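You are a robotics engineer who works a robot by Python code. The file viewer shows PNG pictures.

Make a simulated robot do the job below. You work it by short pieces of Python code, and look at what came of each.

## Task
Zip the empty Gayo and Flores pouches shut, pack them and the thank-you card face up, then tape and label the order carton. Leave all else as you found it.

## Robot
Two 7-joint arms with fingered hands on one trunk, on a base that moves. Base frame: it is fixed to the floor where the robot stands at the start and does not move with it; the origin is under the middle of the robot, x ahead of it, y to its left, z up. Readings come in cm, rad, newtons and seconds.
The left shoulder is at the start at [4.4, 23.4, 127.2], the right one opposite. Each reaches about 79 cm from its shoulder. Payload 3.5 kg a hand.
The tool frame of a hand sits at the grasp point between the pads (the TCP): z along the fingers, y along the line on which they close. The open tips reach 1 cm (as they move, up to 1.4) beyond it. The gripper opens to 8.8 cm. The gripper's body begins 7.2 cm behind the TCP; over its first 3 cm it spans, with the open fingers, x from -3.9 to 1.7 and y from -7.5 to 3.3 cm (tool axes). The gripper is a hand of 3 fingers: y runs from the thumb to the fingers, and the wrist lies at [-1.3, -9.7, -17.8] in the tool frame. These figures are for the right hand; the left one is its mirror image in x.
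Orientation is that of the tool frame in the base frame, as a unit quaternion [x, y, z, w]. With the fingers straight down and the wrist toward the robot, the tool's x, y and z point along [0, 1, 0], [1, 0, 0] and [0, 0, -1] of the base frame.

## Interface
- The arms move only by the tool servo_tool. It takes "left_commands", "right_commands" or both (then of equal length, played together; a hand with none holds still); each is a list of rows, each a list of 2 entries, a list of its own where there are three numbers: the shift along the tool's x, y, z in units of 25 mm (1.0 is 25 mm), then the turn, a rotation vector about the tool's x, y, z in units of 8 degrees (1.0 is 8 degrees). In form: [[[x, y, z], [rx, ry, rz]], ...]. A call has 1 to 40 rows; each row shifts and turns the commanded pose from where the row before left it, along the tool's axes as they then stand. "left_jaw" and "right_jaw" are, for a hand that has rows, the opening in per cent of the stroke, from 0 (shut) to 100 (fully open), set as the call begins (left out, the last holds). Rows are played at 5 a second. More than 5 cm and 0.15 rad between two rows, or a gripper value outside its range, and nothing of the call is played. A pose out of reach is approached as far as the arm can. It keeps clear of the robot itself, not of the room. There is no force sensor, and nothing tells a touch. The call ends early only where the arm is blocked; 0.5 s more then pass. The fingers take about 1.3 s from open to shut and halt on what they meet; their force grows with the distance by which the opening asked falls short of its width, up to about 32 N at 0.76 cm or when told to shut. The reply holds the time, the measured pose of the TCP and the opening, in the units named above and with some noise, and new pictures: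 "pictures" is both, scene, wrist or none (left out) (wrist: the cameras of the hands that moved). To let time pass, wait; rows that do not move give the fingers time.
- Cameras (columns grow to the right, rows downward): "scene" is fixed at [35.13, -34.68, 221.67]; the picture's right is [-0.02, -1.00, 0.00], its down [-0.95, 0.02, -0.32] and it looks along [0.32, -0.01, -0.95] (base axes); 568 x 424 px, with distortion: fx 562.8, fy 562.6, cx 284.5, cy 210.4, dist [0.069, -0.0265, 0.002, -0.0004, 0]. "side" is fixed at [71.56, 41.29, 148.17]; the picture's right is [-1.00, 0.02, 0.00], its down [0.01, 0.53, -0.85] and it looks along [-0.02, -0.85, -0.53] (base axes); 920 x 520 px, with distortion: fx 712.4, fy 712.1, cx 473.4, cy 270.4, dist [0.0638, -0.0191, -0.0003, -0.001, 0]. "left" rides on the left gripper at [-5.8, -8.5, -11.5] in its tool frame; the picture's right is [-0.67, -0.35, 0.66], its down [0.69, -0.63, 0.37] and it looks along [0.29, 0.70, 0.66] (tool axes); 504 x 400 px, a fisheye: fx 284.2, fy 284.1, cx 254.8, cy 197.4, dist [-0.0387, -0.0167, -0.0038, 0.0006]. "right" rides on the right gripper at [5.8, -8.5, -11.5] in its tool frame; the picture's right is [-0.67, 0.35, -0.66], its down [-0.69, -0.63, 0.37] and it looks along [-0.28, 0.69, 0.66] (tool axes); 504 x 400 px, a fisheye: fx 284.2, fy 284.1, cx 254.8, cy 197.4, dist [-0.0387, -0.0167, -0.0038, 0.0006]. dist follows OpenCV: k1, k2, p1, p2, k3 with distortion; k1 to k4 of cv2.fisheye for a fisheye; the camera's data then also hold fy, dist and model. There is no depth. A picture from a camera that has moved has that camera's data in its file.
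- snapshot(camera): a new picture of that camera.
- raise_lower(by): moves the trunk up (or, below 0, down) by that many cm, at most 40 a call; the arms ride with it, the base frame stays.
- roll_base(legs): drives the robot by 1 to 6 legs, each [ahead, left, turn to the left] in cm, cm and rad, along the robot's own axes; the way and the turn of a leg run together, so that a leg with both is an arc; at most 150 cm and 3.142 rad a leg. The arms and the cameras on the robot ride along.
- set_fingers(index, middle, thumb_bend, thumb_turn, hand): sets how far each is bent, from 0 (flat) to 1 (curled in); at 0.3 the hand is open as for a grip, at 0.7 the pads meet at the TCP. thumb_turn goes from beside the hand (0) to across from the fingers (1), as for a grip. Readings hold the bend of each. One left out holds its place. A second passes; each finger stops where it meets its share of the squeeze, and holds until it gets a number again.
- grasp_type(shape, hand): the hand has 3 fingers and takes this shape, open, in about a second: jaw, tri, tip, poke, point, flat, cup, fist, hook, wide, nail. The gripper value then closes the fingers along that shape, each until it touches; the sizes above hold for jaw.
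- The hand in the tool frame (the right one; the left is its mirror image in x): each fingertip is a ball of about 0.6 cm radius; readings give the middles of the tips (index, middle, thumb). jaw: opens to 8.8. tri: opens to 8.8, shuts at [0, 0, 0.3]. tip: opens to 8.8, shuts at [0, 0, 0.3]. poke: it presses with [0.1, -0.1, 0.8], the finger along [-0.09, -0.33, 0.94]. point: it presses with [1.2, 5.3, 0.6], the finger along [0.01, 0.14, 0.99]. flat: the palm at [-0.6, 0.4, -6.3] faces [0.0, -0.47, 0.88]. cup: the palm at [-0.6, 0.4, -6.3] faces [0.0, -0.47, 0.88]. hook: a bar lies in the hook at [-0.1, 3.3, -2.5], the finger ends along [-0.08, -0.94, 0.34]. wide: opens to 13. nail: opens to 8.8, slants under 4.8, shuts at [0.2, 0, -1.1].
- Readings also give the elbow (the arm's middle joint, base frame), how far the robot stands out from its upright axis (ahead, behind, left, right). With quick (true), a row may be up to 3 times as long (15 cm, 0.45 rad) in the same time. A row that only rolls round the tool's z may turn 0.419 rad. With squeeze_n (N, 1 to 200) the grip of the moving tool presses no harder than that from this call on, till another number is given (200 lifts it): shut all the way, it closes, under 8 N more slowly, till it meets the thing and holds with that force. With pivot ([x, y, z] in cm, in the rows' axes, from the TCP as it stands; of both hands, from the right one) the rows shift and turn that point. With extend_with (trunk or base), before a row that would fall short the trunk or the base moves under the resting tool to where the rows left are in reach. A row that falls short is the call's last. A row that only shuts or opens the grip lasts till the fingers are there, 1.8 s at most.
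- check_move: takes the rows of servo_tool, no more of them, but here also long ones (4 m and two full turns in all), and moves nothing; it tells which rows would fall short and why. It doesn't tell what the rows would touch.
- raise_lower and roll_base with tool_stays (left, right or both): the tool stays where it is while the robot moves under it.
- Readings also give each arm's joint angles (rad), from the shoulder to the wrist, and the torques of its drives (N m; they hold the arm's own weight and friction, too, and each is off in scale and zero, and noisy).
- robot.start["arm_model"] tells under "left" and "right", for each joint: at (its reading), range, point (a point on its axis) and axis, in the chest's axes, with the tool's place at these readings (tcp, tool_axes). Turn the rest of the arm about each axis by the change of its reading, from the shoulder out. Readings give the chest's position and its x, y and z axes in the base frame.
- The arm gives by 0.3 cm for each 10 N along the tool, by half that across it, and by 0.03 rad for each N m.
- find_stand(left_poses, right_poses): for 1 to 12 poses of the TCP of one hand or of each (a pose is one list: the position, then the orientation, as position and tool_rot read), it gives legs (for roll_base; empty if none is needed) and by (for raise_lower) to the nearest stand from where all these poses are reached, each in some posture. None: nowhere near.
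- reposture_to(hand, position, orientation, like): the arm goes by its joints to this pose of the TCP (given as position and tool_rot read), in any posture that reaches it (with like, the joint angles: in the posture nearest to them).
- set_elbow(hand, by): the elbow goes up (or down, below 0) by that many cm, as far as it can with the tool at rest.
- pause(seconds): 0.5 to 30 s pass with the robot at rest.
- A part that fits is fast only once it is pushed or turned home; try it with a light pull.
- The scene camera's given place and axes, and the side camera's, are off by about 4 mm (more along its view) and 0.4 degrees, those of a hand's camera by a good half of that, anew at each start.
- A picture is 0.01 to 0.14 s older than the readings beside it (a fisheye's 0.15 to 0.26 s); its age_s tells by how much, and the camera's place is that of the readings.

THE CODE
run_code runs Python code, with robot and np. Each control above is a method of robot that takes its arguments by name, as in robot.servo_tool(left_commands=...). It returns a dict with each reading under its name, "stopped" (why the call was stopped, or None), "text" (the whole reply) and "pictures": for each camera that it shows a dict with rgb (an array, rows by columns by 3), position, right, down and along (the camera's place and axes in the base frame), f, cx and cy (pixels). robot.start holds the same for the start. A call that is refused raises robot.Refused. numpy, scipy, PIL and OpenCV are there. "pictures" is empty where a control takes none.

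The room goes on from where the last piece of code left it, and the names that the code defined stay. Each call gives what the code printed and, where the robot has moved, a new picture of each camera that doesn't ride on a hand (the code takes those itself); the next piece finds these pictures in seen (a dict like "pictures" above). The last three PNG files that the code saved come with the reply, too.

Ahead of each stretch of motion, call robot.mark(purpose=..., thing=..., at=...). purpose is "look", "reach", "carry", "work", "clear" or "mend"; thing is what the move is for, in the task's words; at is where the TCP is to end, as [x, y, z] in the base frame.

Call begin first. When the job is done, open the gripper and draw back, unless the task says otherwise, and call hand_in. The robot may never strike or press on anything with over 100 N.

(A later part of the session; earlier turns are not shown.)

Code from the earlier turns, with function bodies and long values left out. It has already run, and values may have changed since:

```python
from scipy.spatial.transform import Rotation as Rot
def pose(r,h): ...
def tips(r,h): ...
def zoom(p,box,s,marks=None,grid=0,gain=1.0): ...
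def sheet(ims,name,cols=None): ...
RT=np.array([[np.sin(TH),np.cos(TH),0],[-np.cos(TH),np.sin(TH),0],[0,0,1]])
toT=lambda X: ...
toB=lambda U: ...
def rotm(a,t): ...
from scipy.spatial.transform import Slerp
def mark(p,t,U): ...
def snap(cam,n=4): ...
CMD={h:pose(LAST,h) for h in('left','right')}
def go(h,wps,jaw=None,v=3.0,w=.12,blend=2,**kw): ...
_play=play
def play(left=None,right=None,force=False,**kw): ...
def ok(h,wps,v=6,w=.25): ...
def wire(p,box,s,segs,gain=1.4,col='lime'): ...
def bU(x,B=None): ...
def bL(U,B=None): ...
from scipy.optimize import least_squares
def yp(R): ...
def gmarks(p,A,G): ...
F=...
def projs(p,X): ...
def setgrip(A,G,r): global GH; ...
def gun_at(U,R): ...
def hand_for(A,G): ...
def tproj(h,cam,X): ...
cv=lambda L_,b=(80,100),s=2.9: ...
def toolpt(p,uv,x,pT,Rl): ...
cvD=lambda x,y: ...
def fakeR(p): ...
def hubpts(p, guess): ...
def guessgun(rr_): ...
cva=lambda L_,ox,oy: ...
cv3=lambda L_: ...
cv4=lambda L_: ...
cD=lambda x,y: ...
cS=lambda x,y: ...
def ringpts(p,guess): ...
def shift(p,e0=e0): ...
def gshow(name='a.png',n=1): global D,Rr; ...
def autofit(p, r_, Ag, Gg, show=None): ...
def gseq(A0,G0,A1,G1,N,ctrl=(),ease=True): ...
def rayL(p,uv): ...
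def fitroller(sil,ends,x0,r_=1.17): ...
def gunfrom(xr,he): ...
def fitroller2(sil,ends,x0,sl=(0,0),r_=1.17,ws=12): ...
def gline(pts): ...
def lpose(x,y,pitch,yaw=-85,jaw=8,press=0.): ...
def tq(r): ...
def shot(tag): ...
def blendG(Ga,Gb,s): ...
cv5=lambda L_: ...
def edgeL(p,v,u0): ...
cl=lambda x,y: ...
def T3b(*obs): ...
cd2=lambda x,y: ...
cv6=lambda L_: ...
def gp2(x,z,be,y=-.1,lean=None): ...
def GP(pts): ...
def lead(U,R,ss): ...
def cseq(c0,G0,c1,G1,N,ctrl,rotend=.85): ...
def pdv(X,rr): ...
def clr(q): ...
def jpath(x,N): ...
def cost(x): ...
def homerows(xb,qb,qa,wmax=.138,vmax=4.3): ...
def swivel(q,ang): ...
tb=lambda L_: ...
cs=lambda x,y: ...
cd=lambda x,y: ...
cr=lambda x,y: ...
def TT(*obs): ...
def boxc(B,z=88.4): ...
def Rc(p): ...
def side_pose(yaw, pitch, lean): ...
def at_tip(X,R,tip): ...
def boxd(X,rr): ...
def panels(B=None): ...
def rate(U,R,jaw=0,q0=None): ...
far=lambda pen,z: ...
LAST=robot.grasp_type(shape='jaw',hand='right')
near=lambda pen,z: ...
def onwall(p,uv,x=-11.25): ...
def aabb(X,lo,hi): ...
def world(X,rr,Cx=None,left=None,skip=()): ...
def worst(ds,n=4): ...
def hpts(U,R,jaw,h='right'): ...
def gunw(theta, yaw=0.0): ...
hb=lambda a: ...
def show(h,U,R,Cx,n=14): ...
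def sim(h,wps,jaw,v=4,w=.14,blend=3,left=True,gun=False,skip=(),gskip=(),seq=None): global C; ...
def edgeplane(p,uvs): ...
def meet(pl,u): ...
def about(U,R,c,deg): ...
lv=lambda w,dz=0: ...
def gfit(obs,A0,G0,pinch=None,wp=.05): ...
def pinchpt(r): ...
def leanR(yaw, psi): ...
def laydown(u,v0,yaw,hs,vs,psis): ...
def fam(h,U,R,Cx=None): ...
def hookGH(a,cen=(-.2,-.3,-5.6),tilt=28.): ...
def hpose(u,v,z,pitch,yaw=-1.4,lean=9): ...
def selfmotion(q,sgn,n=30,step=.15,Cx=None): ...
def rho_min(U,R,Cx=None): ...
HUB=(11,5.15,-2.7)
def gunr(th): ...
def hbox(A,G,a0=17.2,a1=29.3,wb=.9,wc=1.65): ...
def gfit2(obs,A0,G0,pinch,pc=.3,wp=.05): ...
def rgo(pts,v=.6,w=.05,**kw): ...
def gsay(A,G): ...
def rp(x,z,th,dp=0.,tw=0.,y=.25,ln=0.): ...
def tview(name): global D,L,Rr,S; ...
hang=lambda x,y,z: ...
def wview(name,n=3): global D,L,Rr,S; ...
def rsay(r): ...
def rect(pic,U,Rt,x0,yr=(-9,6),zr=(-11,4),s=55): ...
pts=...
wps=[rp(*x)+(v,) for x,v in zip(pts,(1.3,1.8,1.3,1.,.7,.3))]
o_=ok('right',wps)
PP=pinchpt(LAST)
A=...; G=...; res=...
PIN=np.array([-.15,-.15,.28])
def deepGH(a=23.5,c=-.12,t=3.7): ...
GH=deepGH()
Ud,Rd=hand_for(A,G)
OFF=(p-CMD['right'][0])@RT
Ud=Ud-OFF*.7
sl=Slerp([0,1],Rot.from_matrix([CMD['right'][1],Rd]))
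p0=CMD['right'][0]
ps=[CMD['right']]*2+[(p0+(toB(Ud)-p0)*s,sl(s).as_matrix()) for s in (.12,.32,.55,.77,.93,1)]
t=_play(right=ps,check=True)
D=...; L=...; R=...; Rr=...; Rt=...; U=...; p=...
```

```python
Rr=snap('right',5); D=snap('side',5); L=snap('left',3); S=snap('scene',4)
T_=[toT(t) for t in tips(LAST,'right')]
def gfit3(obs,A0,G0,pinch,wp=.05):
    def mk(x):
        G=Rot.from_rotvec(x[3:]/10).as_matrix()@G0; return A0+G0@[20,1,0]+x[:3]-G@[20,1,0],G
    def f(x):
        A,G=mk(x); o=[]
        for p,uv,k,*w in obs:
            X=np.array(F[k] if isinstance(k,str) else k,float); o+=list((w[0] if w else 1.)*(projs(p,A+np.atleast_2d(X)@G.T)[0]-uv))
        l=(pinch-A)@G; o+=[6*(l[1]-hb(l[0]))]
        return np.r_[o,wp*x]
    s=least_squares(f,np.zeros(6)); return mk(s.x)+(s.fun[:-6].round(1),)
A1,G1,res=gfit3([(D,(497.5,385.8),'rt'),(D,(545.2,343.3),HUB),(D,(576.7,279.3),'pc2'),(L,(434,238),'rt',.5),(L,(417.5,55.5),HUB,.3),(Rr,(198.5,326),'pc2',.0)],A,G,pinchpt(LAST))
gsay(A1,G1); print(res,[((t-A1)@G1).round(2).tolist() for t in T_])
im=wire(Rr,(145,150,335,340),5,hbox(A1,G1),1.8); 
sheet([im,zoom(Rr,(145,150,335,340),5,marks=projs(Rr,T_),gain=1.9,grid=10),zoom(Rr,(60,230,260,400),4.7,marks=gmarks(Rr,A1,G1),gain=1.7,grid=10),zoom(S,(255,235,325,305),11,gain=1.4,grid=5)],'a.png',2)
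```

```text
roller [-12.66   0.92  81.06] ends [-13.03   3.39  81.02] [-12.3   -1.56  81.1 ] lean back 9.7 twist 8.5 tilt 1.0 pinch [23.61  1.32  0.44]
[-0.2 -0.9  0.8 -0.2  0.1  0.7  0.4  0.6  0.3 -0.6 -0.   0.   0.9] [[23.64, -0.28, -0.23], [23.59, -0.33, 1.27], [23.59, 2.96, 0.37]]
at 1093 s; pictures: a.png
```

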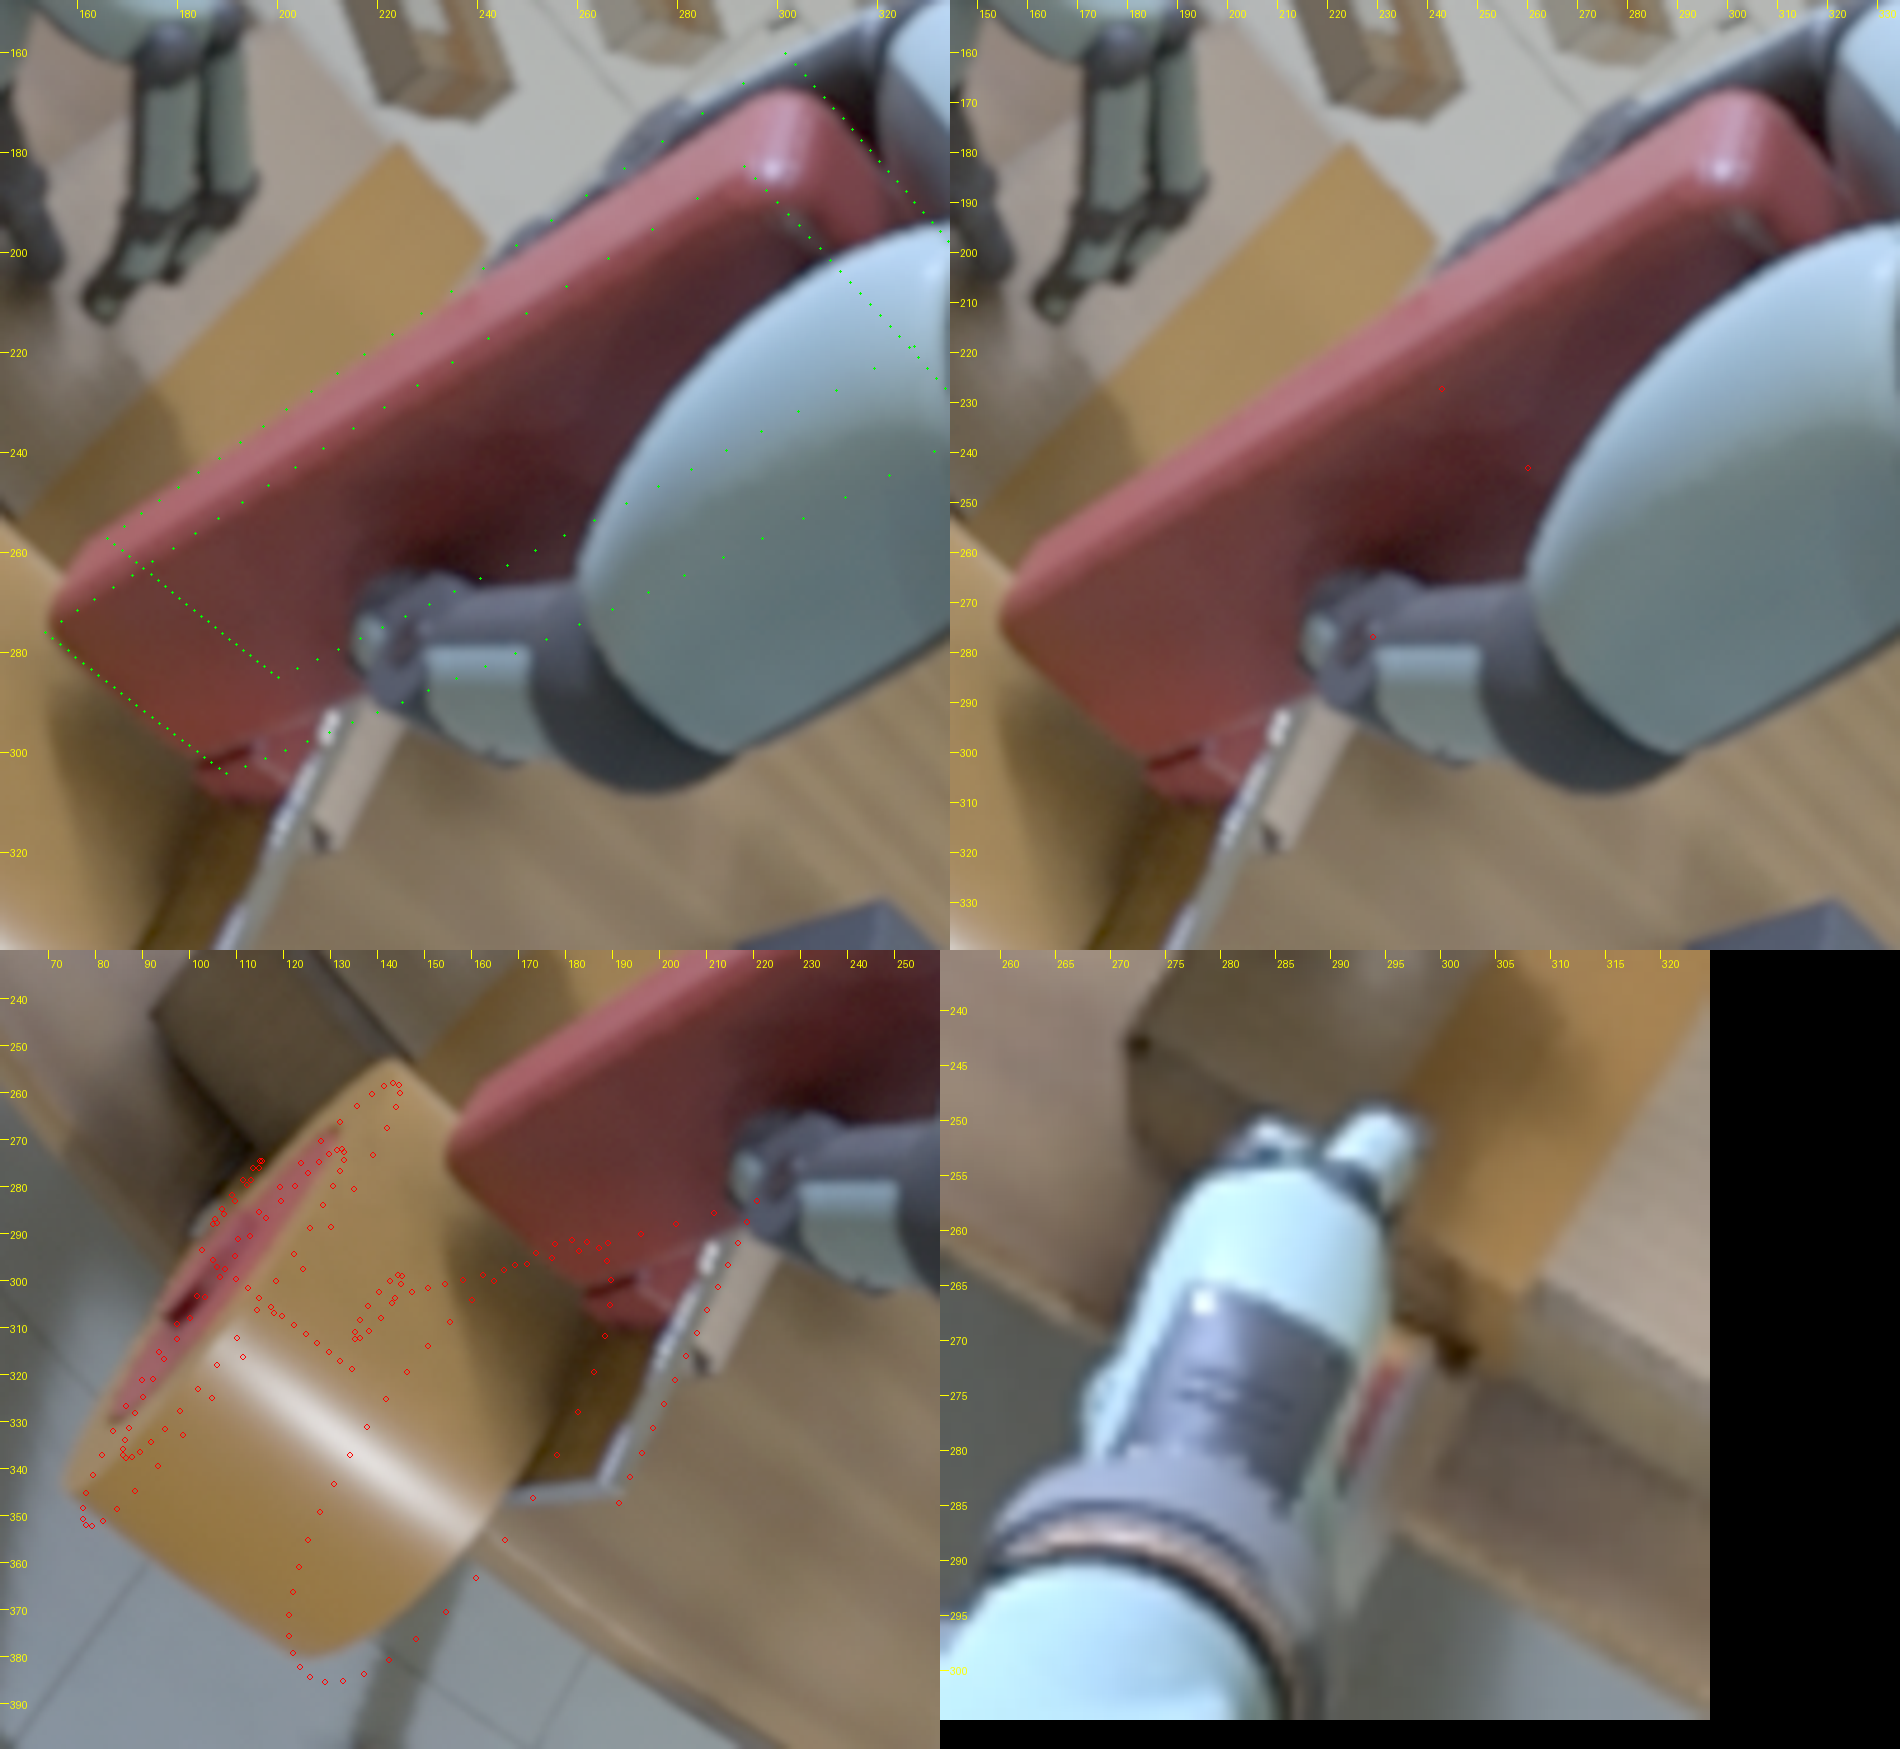

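```python
p0,R0=CMD['right']; hdirT=G1@np.array([np.cos(np.radians(6.3)),-np.sin(np.radians(6.3)),0]); lft=-G1[:,2]; fwd=-G1[:,1]
ps=[(p0+RT@(hdirT*s+lft*l+fwd*f),R0) for s,l,f in [(0,0,.15),(.4,0,.3),(.8,.05,.3),(.45,.12,.3),(.1,.18,.3),(.05,.18,.3)]]
mark('mend','tape gun (take the handle deeper)',toT(ps[-1][0]))
r=play(right=ps,rj=37,force=True,quiet=True); rsay(r)
Rr=snap('right',3); D=snap('side',4); L=snap('left',2)
T_=[toT(t) for t in tips(LAST,'right')]
p,R=pose(LAST,'right'); U=toT(p); Rt=RT.T@R
sheet([wire(Rr,(145,150,335,340),4.5,hbox(A1,G1),1.8),zoom(D,(480,180,610,400),4.2,marks=gmarks(D,A1,G1),grid=10,gain=1.5),zoom(L,(300,0,490,280),3.3,marks=gmarks(L,A1,G1),grid=20,gain=1.6),rect(D,U,Rt,.6)],'b.png',2)
print([((t-A1)@G1).round(2).tolist() for t in T_])
```

```text
t 1094.4 None off [ 0.12 -0.03 -0.04] rot [-0.03 -0.09 -0.24] tips [[0.46, 1.78, 0.24], [-0.88, 2.06, 0.27], [-0.08, -2.37, 0.19]] tq [11.82, 3.79, 5.59, 0.25, -0.56, -0.24, 0.04] Loff [-0.11 -0.07  0.62]
[[23.78, -1.1, -0.19], [23.73, -1.38, 1.15], [23.56, 3.05, 0.37]]
at 1094 s; pictures: scene, side, b.png
```

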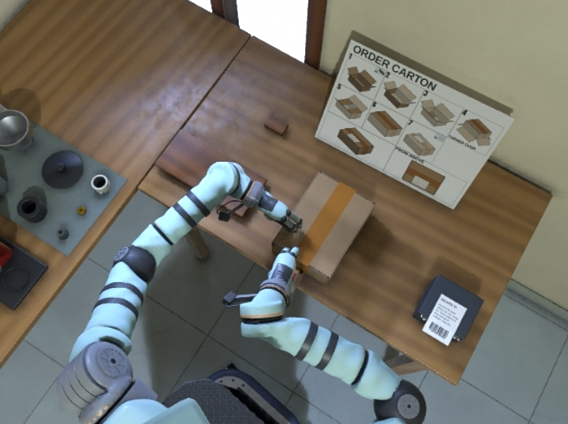

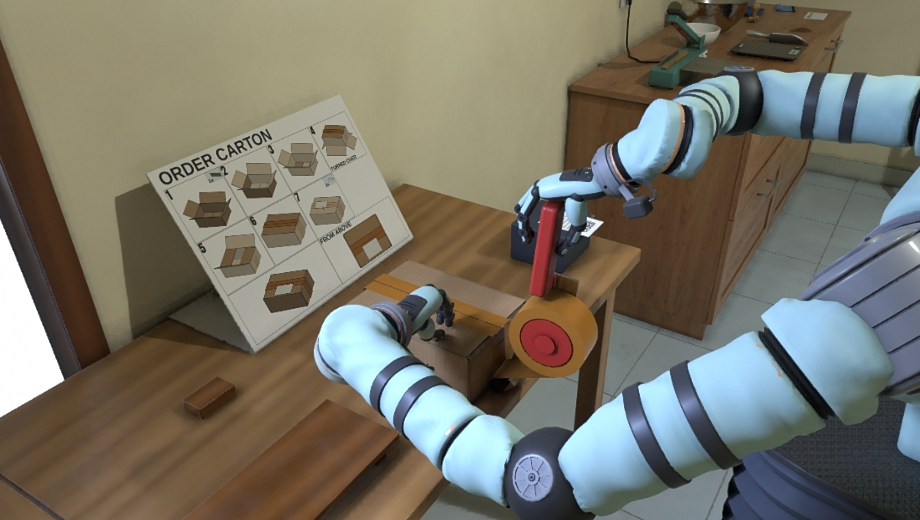

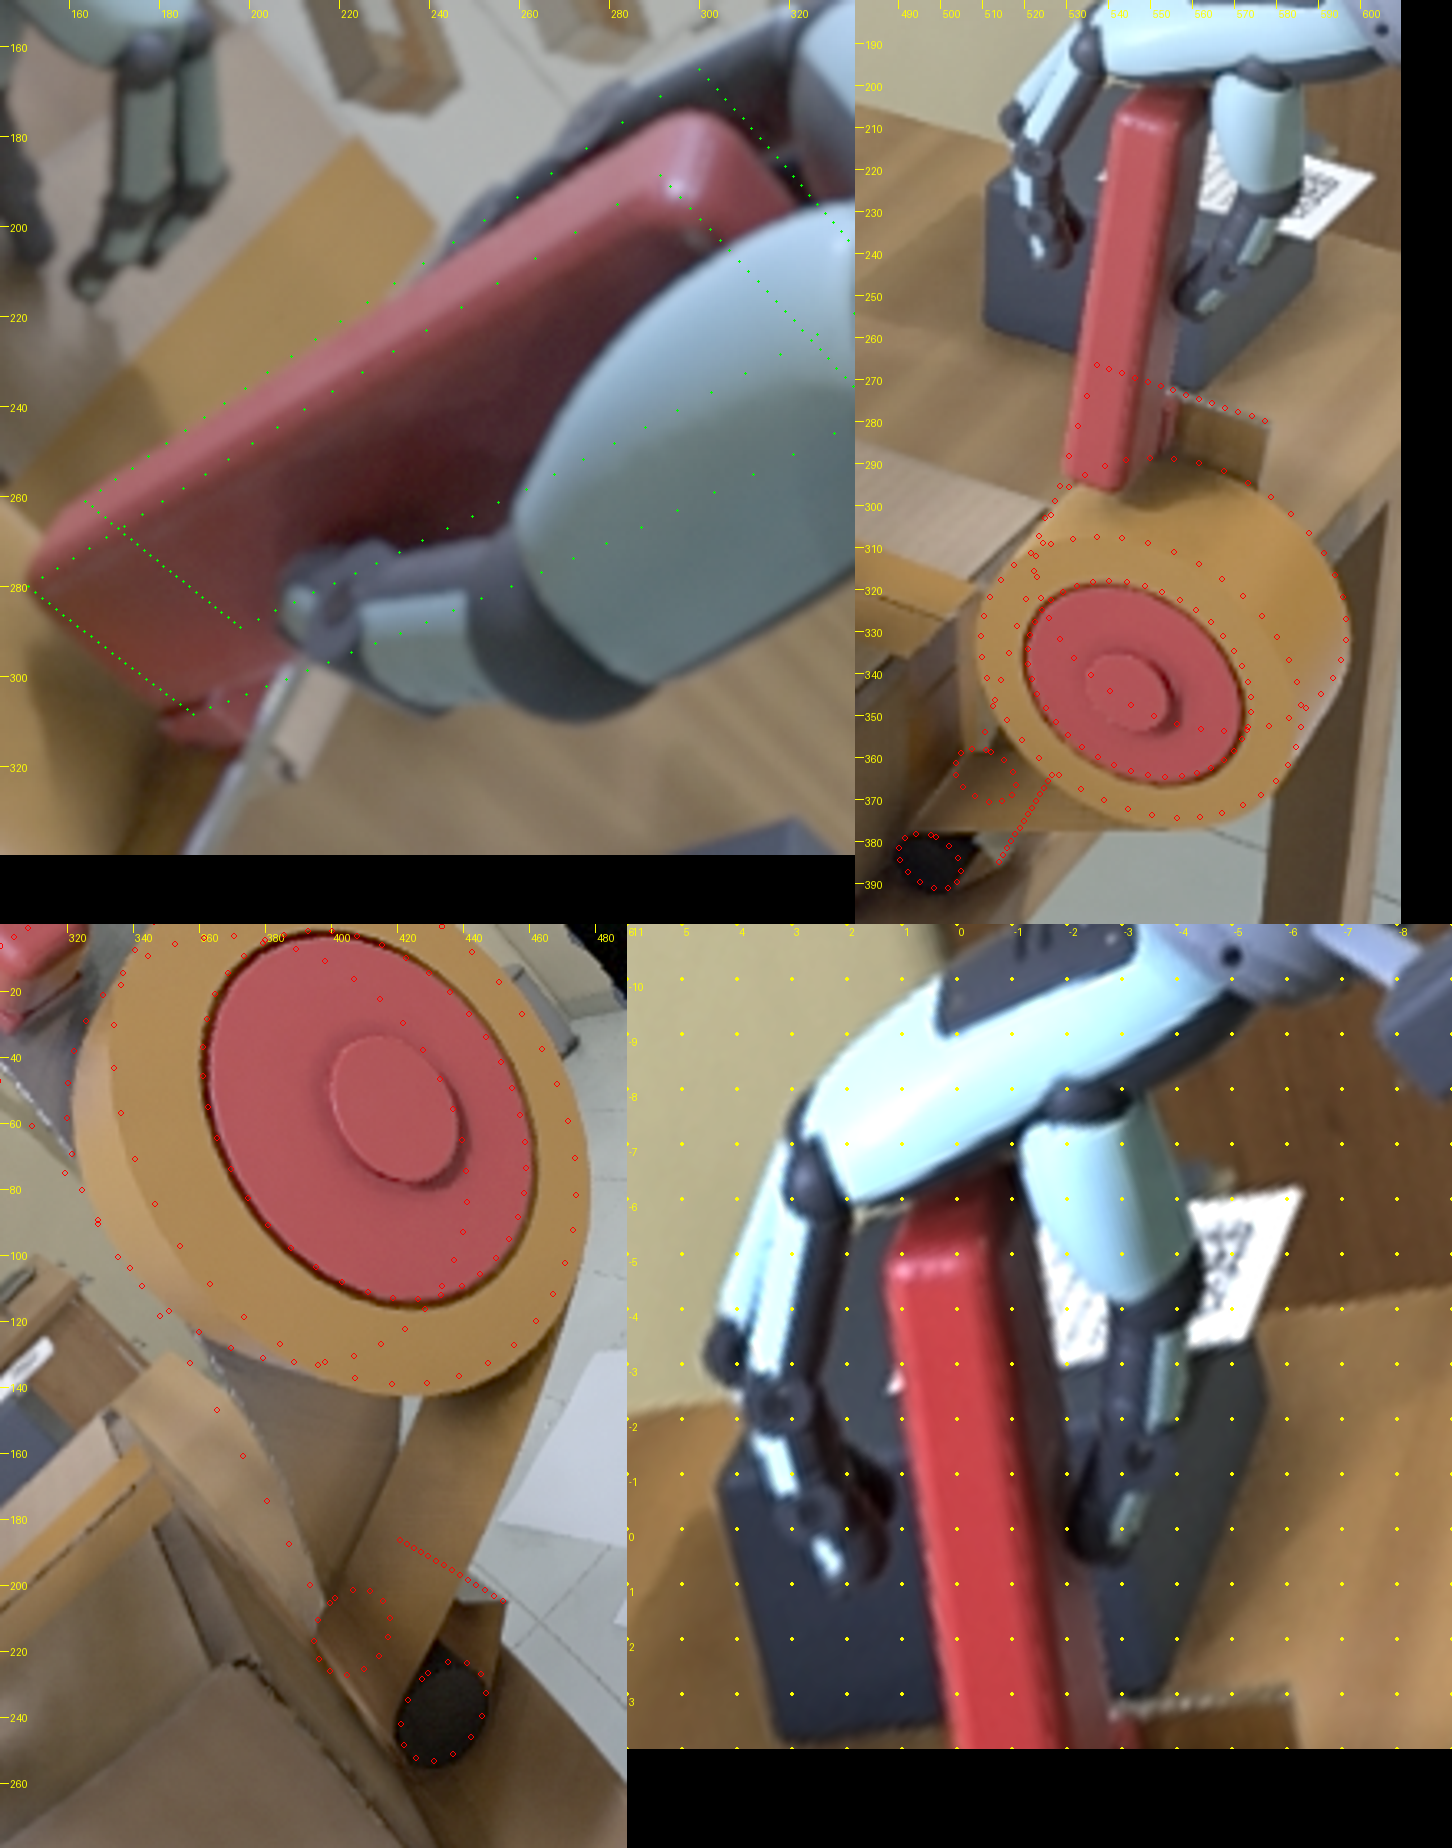

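```python
p0,R0=CMD['right']
ps=[(p0+RT@(hdirT*s+lft*l),R0) for s,l in [(.35,.1),(.75,.2),(1.0,.28),(.65,.38),(.25,.48),(0,.52)]]
r=play(right=ps,force=True,quiet=True); rsay(r)
Rr=snap('right',3); D=snap('side',4); L=snap('left',2)
T_=[toT(t) for t in tips(LAST,'right')]
p,R=pose(LAST,'right'); U=toT(p); Rt=RT.T@R
sheet([wire(Rr,(145,150,335,340),4.5,hbox(A1,G1),1.8),zoom(D,(480,180,610,400),4.2,marks=gmarks(D,A1,G1),grid=10,gain=1.5),zoom(L,(300,0,490,280),3.3,marks=gmarks(L,A1,G1),grid=20,gain=1.6),rect(D,U,Rt,.6)],'c.png',2)
print([((t-A1)@G1).round(2).tolist() for t in T_])
```

```text
t 1096.2 None off [-0.09 -0.17 -0.08] rot [-0.03 -0.09 -0.24] tips [[0.46, 1.78, 0.24], [-0.88, 2.06, 0.27], [-0.04, -2.28, 0.24]] tq [11.66, 3.86, 5.84, 0.02, -0.53, -0.3, 0.02] Loff [-0.18 -0.06  0.49]
[[23.76, -0.98, -0.94], [23.71, -1.27, 0.4], [23.5, 3.07, -0.42]]
at 1096 s; pictures: scene, side, c.png
```

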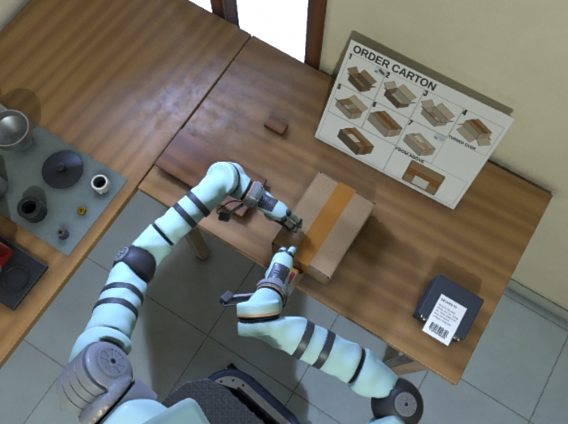

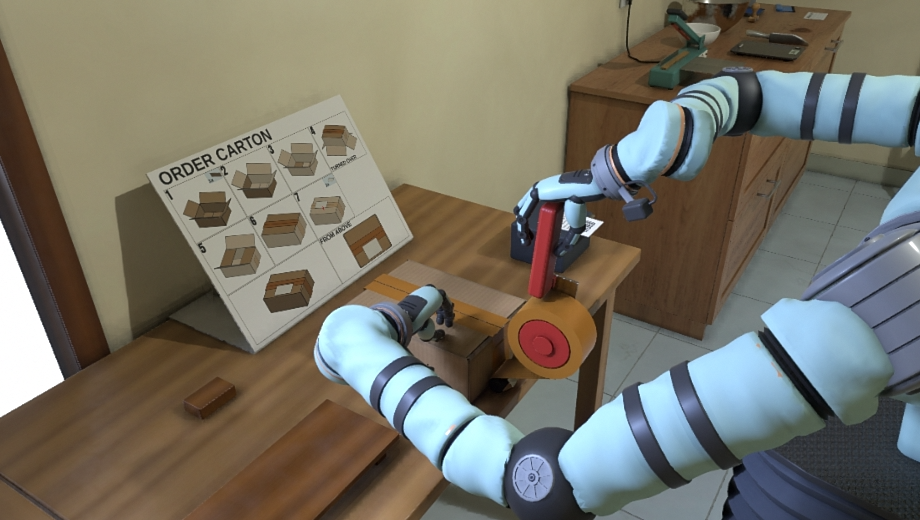

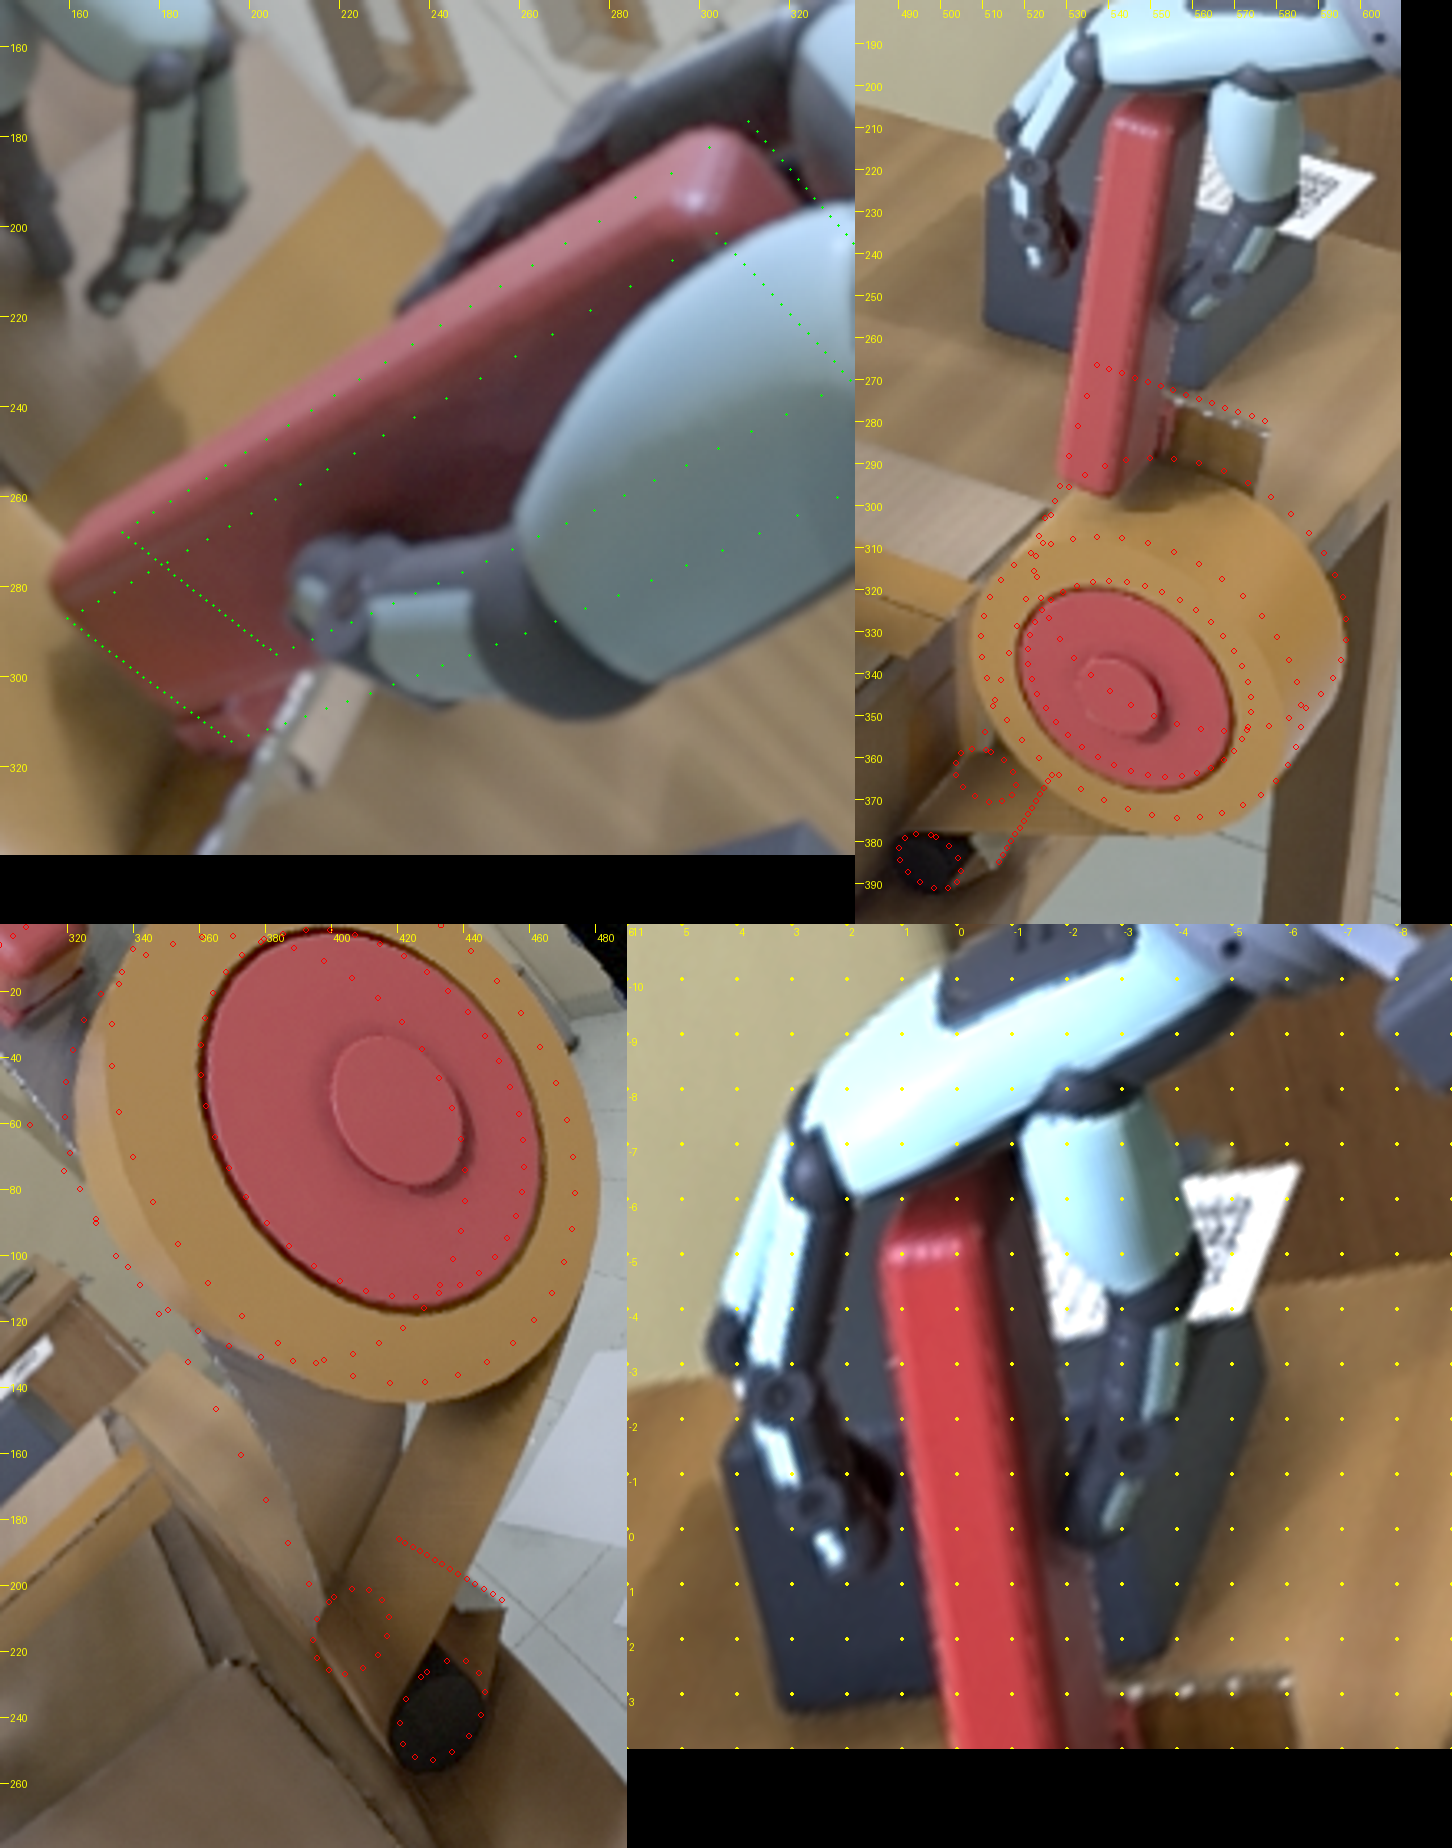

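```python
A2,G2,res=gfit3([(D,(496.7,386),'rt'),(D,(542.8,345.3),HUB),(D,(578.5,282),'pc2'),(L,(432,240.5),'rt',.5),(L,(420.5,56.5),HUB,.3)],A1,G1,toT(tips(LAST,'right')[2])-1.62*G1[:,1])
gsay(A2,G2); print(res,[((t-A2)@G2).round(2).tolist() for t in T_]); print('gun axes in tool',(Rt.T@G2).round(2).T.tolist(),'end centre',((A2+G2@[29.3,.55,0]-U)@Rt).round(2))
sheet([wire(Rr,(145,150,335,340),4.5,hbox(A2,G2),1.8),wire(D,(515,175,595,305),6.5,hbox(A2,G2),1.3)],'a.png',2)
```

```text
roller [-12.7    0.94  80.94] ends [-12.87   3.43  80.95] [-12.52  -1.56  80.92] lean back 10.0 twist 4.0 tilt -0.3 pinch [23.73  0.83 -0.45]
[-0.5 -1.   1.2 -0.5 -0.4  1.3  0.6  0.2 -0.1 -0.5  0.9] [[23.86, -1.06, -1.2], [23.82, -1.46, 0.11], [23.62, 2.93, -0.36]]
gun axes in tool [[0.02, 0.06, -1.0], [0.09, -0.99, -0.06], [-1.0, -0.08, -0.02]] end centre [-0.49  0.38 -5.31]
at 1096 s; pictures: a.png
```

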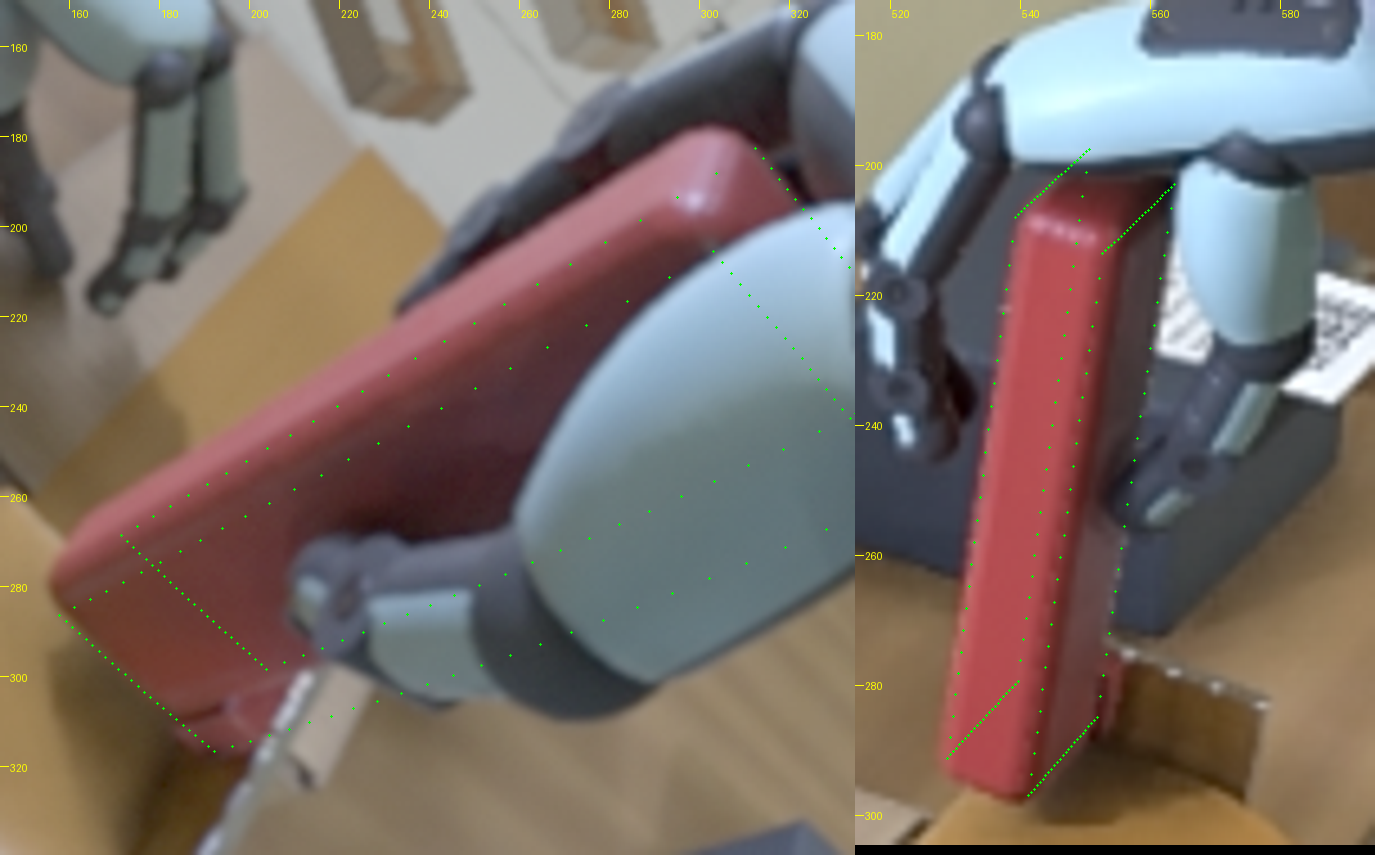

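```python
p0,R0=CMD['right']; R1_=rotm(RT@G2[:,0],np.radians(-4.5))@R0
thb=np.array([-.04,-1.7,.24]); p1=p0+(R0-R1_)@thb
sl=Slerp([0,1],Rot.from_matrix([R0,R1_]))
ps=[(p0+(p1-p0)*s,sl(s).as_matrix()) for s in (.6,1,1,1)]
r=play(right=ps,rj=8,force=True,quiet=True); rsay(r)
Rr=snap('right',3); D=snap('side',4); L=snap('left',2)
T_=[toT(t) for t in tips(LAST,'right')]
p,R=pose(LAST,'right'); U=toT(p); Rt=RT.T@R
Am,Gm=gun_at(U,R); gsay(Am,Gm)
sheet([wire(Rr,(145,150,335,340),4.5,hbox(Am,Gm),1.8),zoom(D,(480,180,610,400),4.2,marks=gmarks(D,Am,Gm),grid=10,gain=1.5),zoom(L,(300,0,490,280),3.3,marks=gmarks(L,Am,Gm),grid=20,gain=1.6),rect(D,U,Rt,.6)],'b.png',2)
```

```text
t 1097.5 None off [ 0.05 -0.18 -0.23] rot [-0.11  0.05 -0.09] tips [[0.45, 1.16, 0.18], [-1.04, 1.2, 0.23], [-0.01, -1.57, 0.18]] tq [11.8, 3.55, 5.57, 0.02, -0.86, -0.4, 0.0] Loff [-0.21 -0.05  0.5 ]
roller [-12.61   1.54  81.01] ends [-12.81   4.03  81.08] [-12.4   -0.95  80.95] lean back 9.4 twist 4.8 tilt -1.5 pinch [23.58  1.24 -0.12]
at 1098 s; pictures: scene, side, b.png
```

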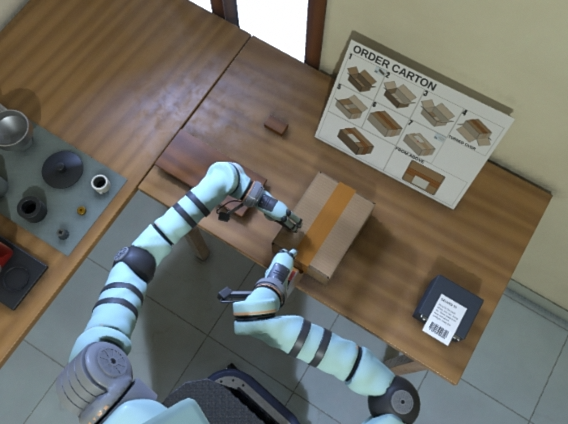

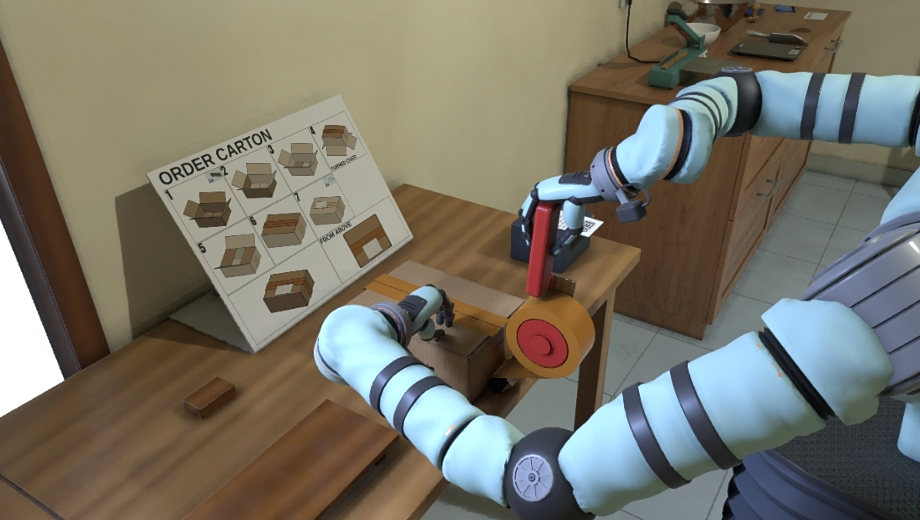

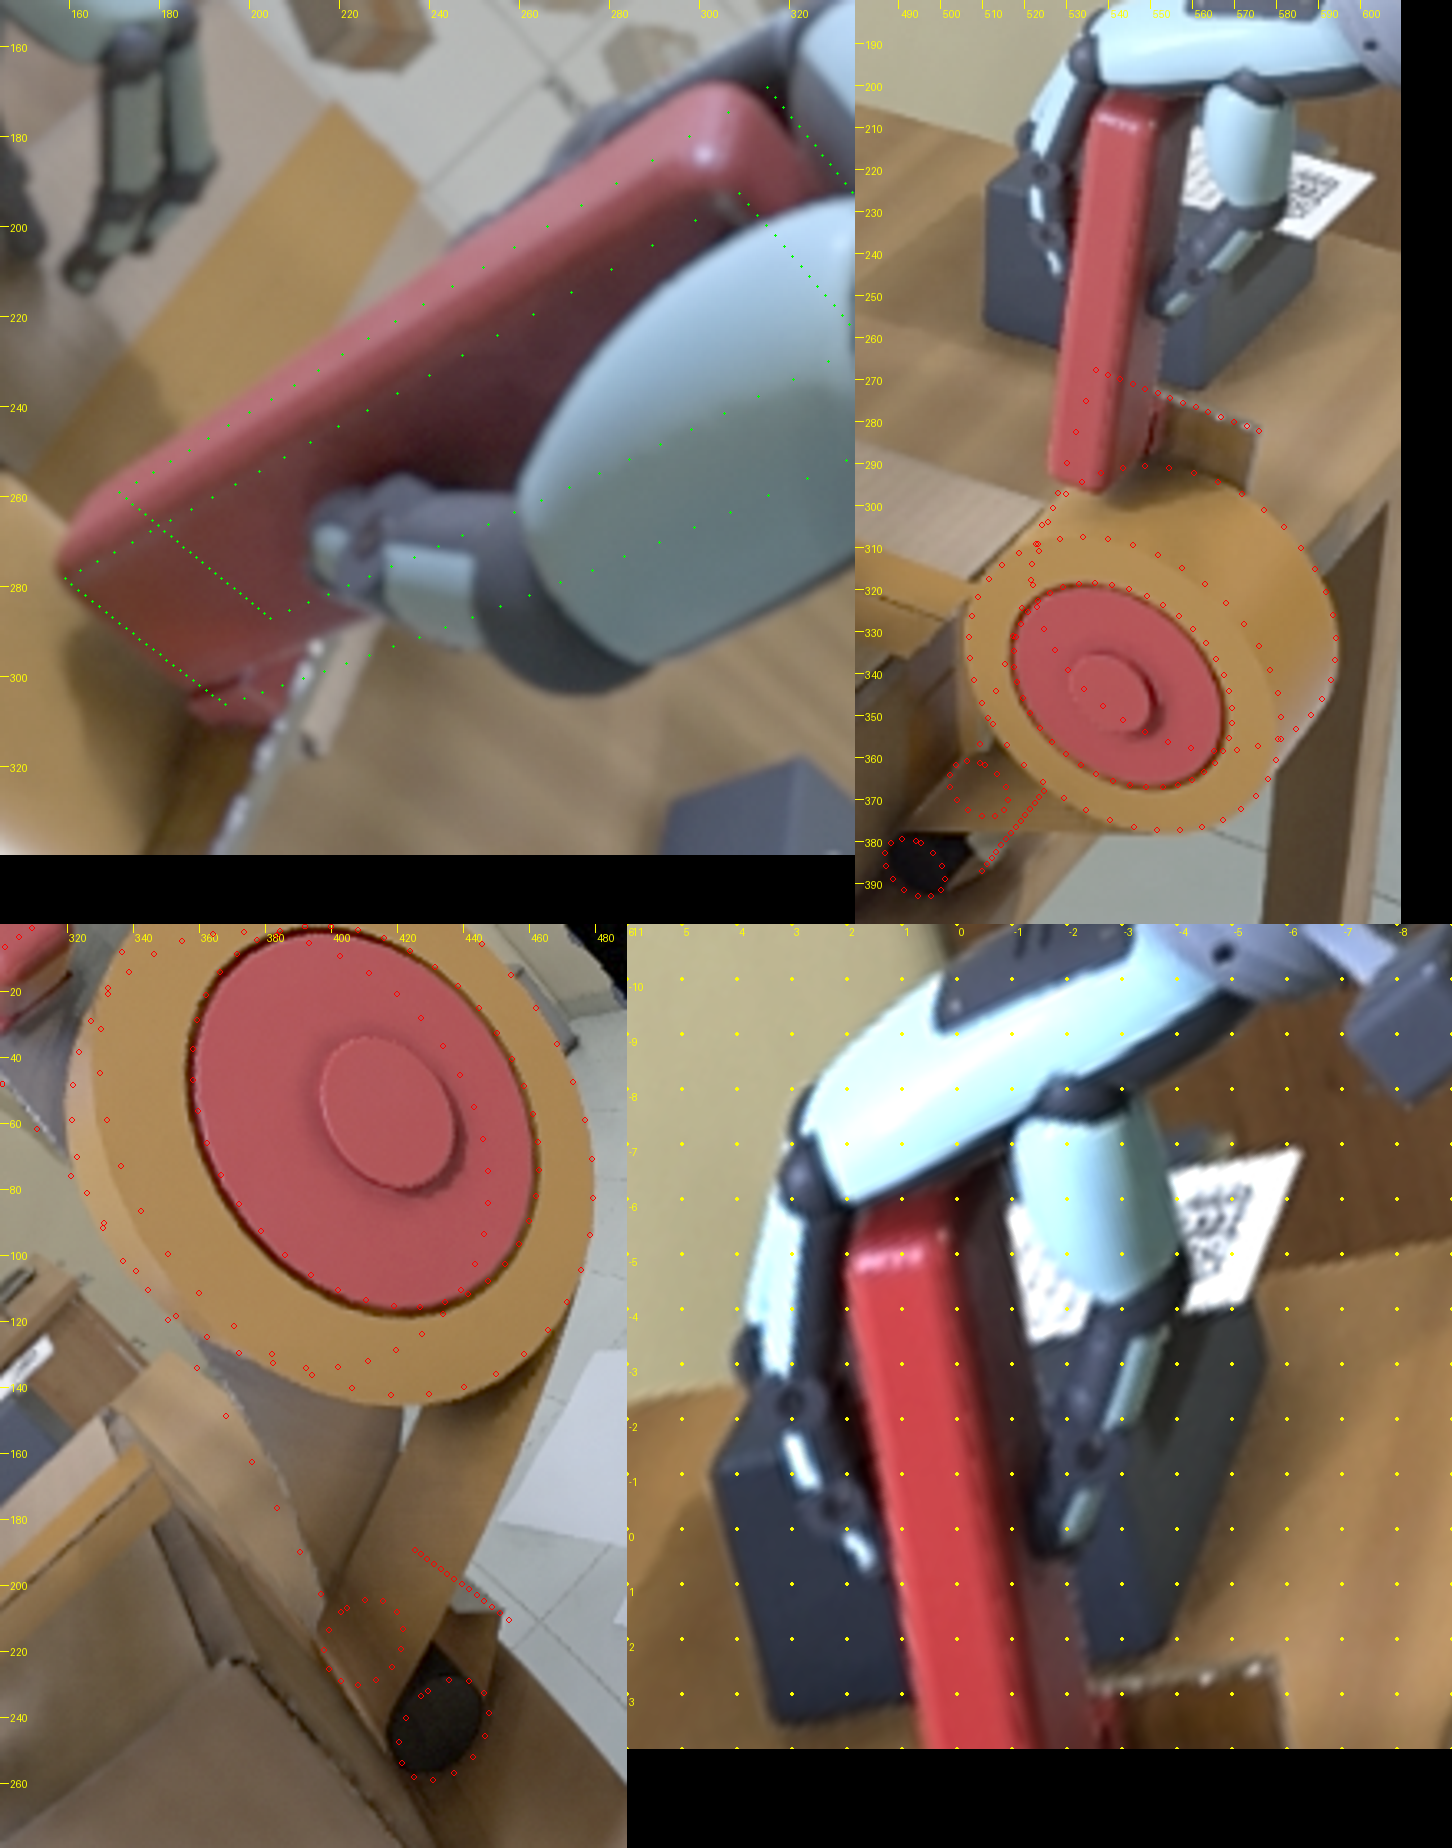

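```python
PP=pinchpt(LAST)
A,G,res=gfit2([(D,(496.5,385.8),'rt'),(D,(541.3,344.3),HUB),(D,(577,281.5),'pc2'),(L,(432,240.5),'rt',.5),(L,(418.3,58),HUB,.3)],Am,Gm,PP,pc=.1)
gsay(A,G); print(res); setgrip(A,G,LAST); GHd=GH; print(GH)
def wforce(r,lev=.235):
    p,R=pose(r,'right'); ro=(np.degrees(Rot.from_matrix(R@CMD['right'][1].T).as_rotvec())@RT)[0]; return round(-np.radians(ro+.05)/.03/lev,1)
pts=[(-12.6,81.7,9,0,0,.55),(-12.45,82.1,8,1,0,.1),(-12.45,82.1,8,5.5,0,.1)]
wps=[rp(*x)+(v,) for x,v in zip(pts,(.4,.4,.4))]
for w_ in wps: print(bL(w_[0]).round(2),np.round(yp(w_[1]),1))
mark('work','tape on the order carton (near tail)',wps[-1][0])
r=go('right',wps,v=.4,w=.025,blend=1,force=True,quiet=True); rsay(r); print('N',wforce(r))
wview('c.png',1)
```

```text
roller [-12.72   0.9   80.96] ends [-12.85   3.39  80.95] [-12.6   -1.6   80.96] lean back 9.1 twist 2.9 tilt 0.0 pinch [23.6   1.25  0.03]
[-0.3 -1.   1.   0.1 -0.9  1.1  0.4  0.   0.  -0.9  0.4 -0.4]
(array([-0.9 , -0.66, 23.81]), array([[ 0.03,  0.03, -1.  ],
       [ 0.07, -1.  , -0.03],
       [-1.  , -0.07, -0.03]]))
[-17.38   0.67 105.05] [ 0.5 76.8]
[-16.83   0.22 105.53] [ 0.5 76.8]
[-16.85   0.22 105.53] [ 0.6 72.3]
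t 1099.7 None off [-0.02 -0.38 -0.11] rot [-1.29 -0.    0.11] tips [[0.36, 1.01, 0.15], [-1.04, 1.2, 0.23], [-0.44, -1.75, 0.24]] tq [14.53, 5.55, 7.38, -0.35, -2.53, -1.47, 0.13] Loff [-0.14 -0.06  0.52]
N 3.1
at 1100 s; pictures: scene, side, c.png
```

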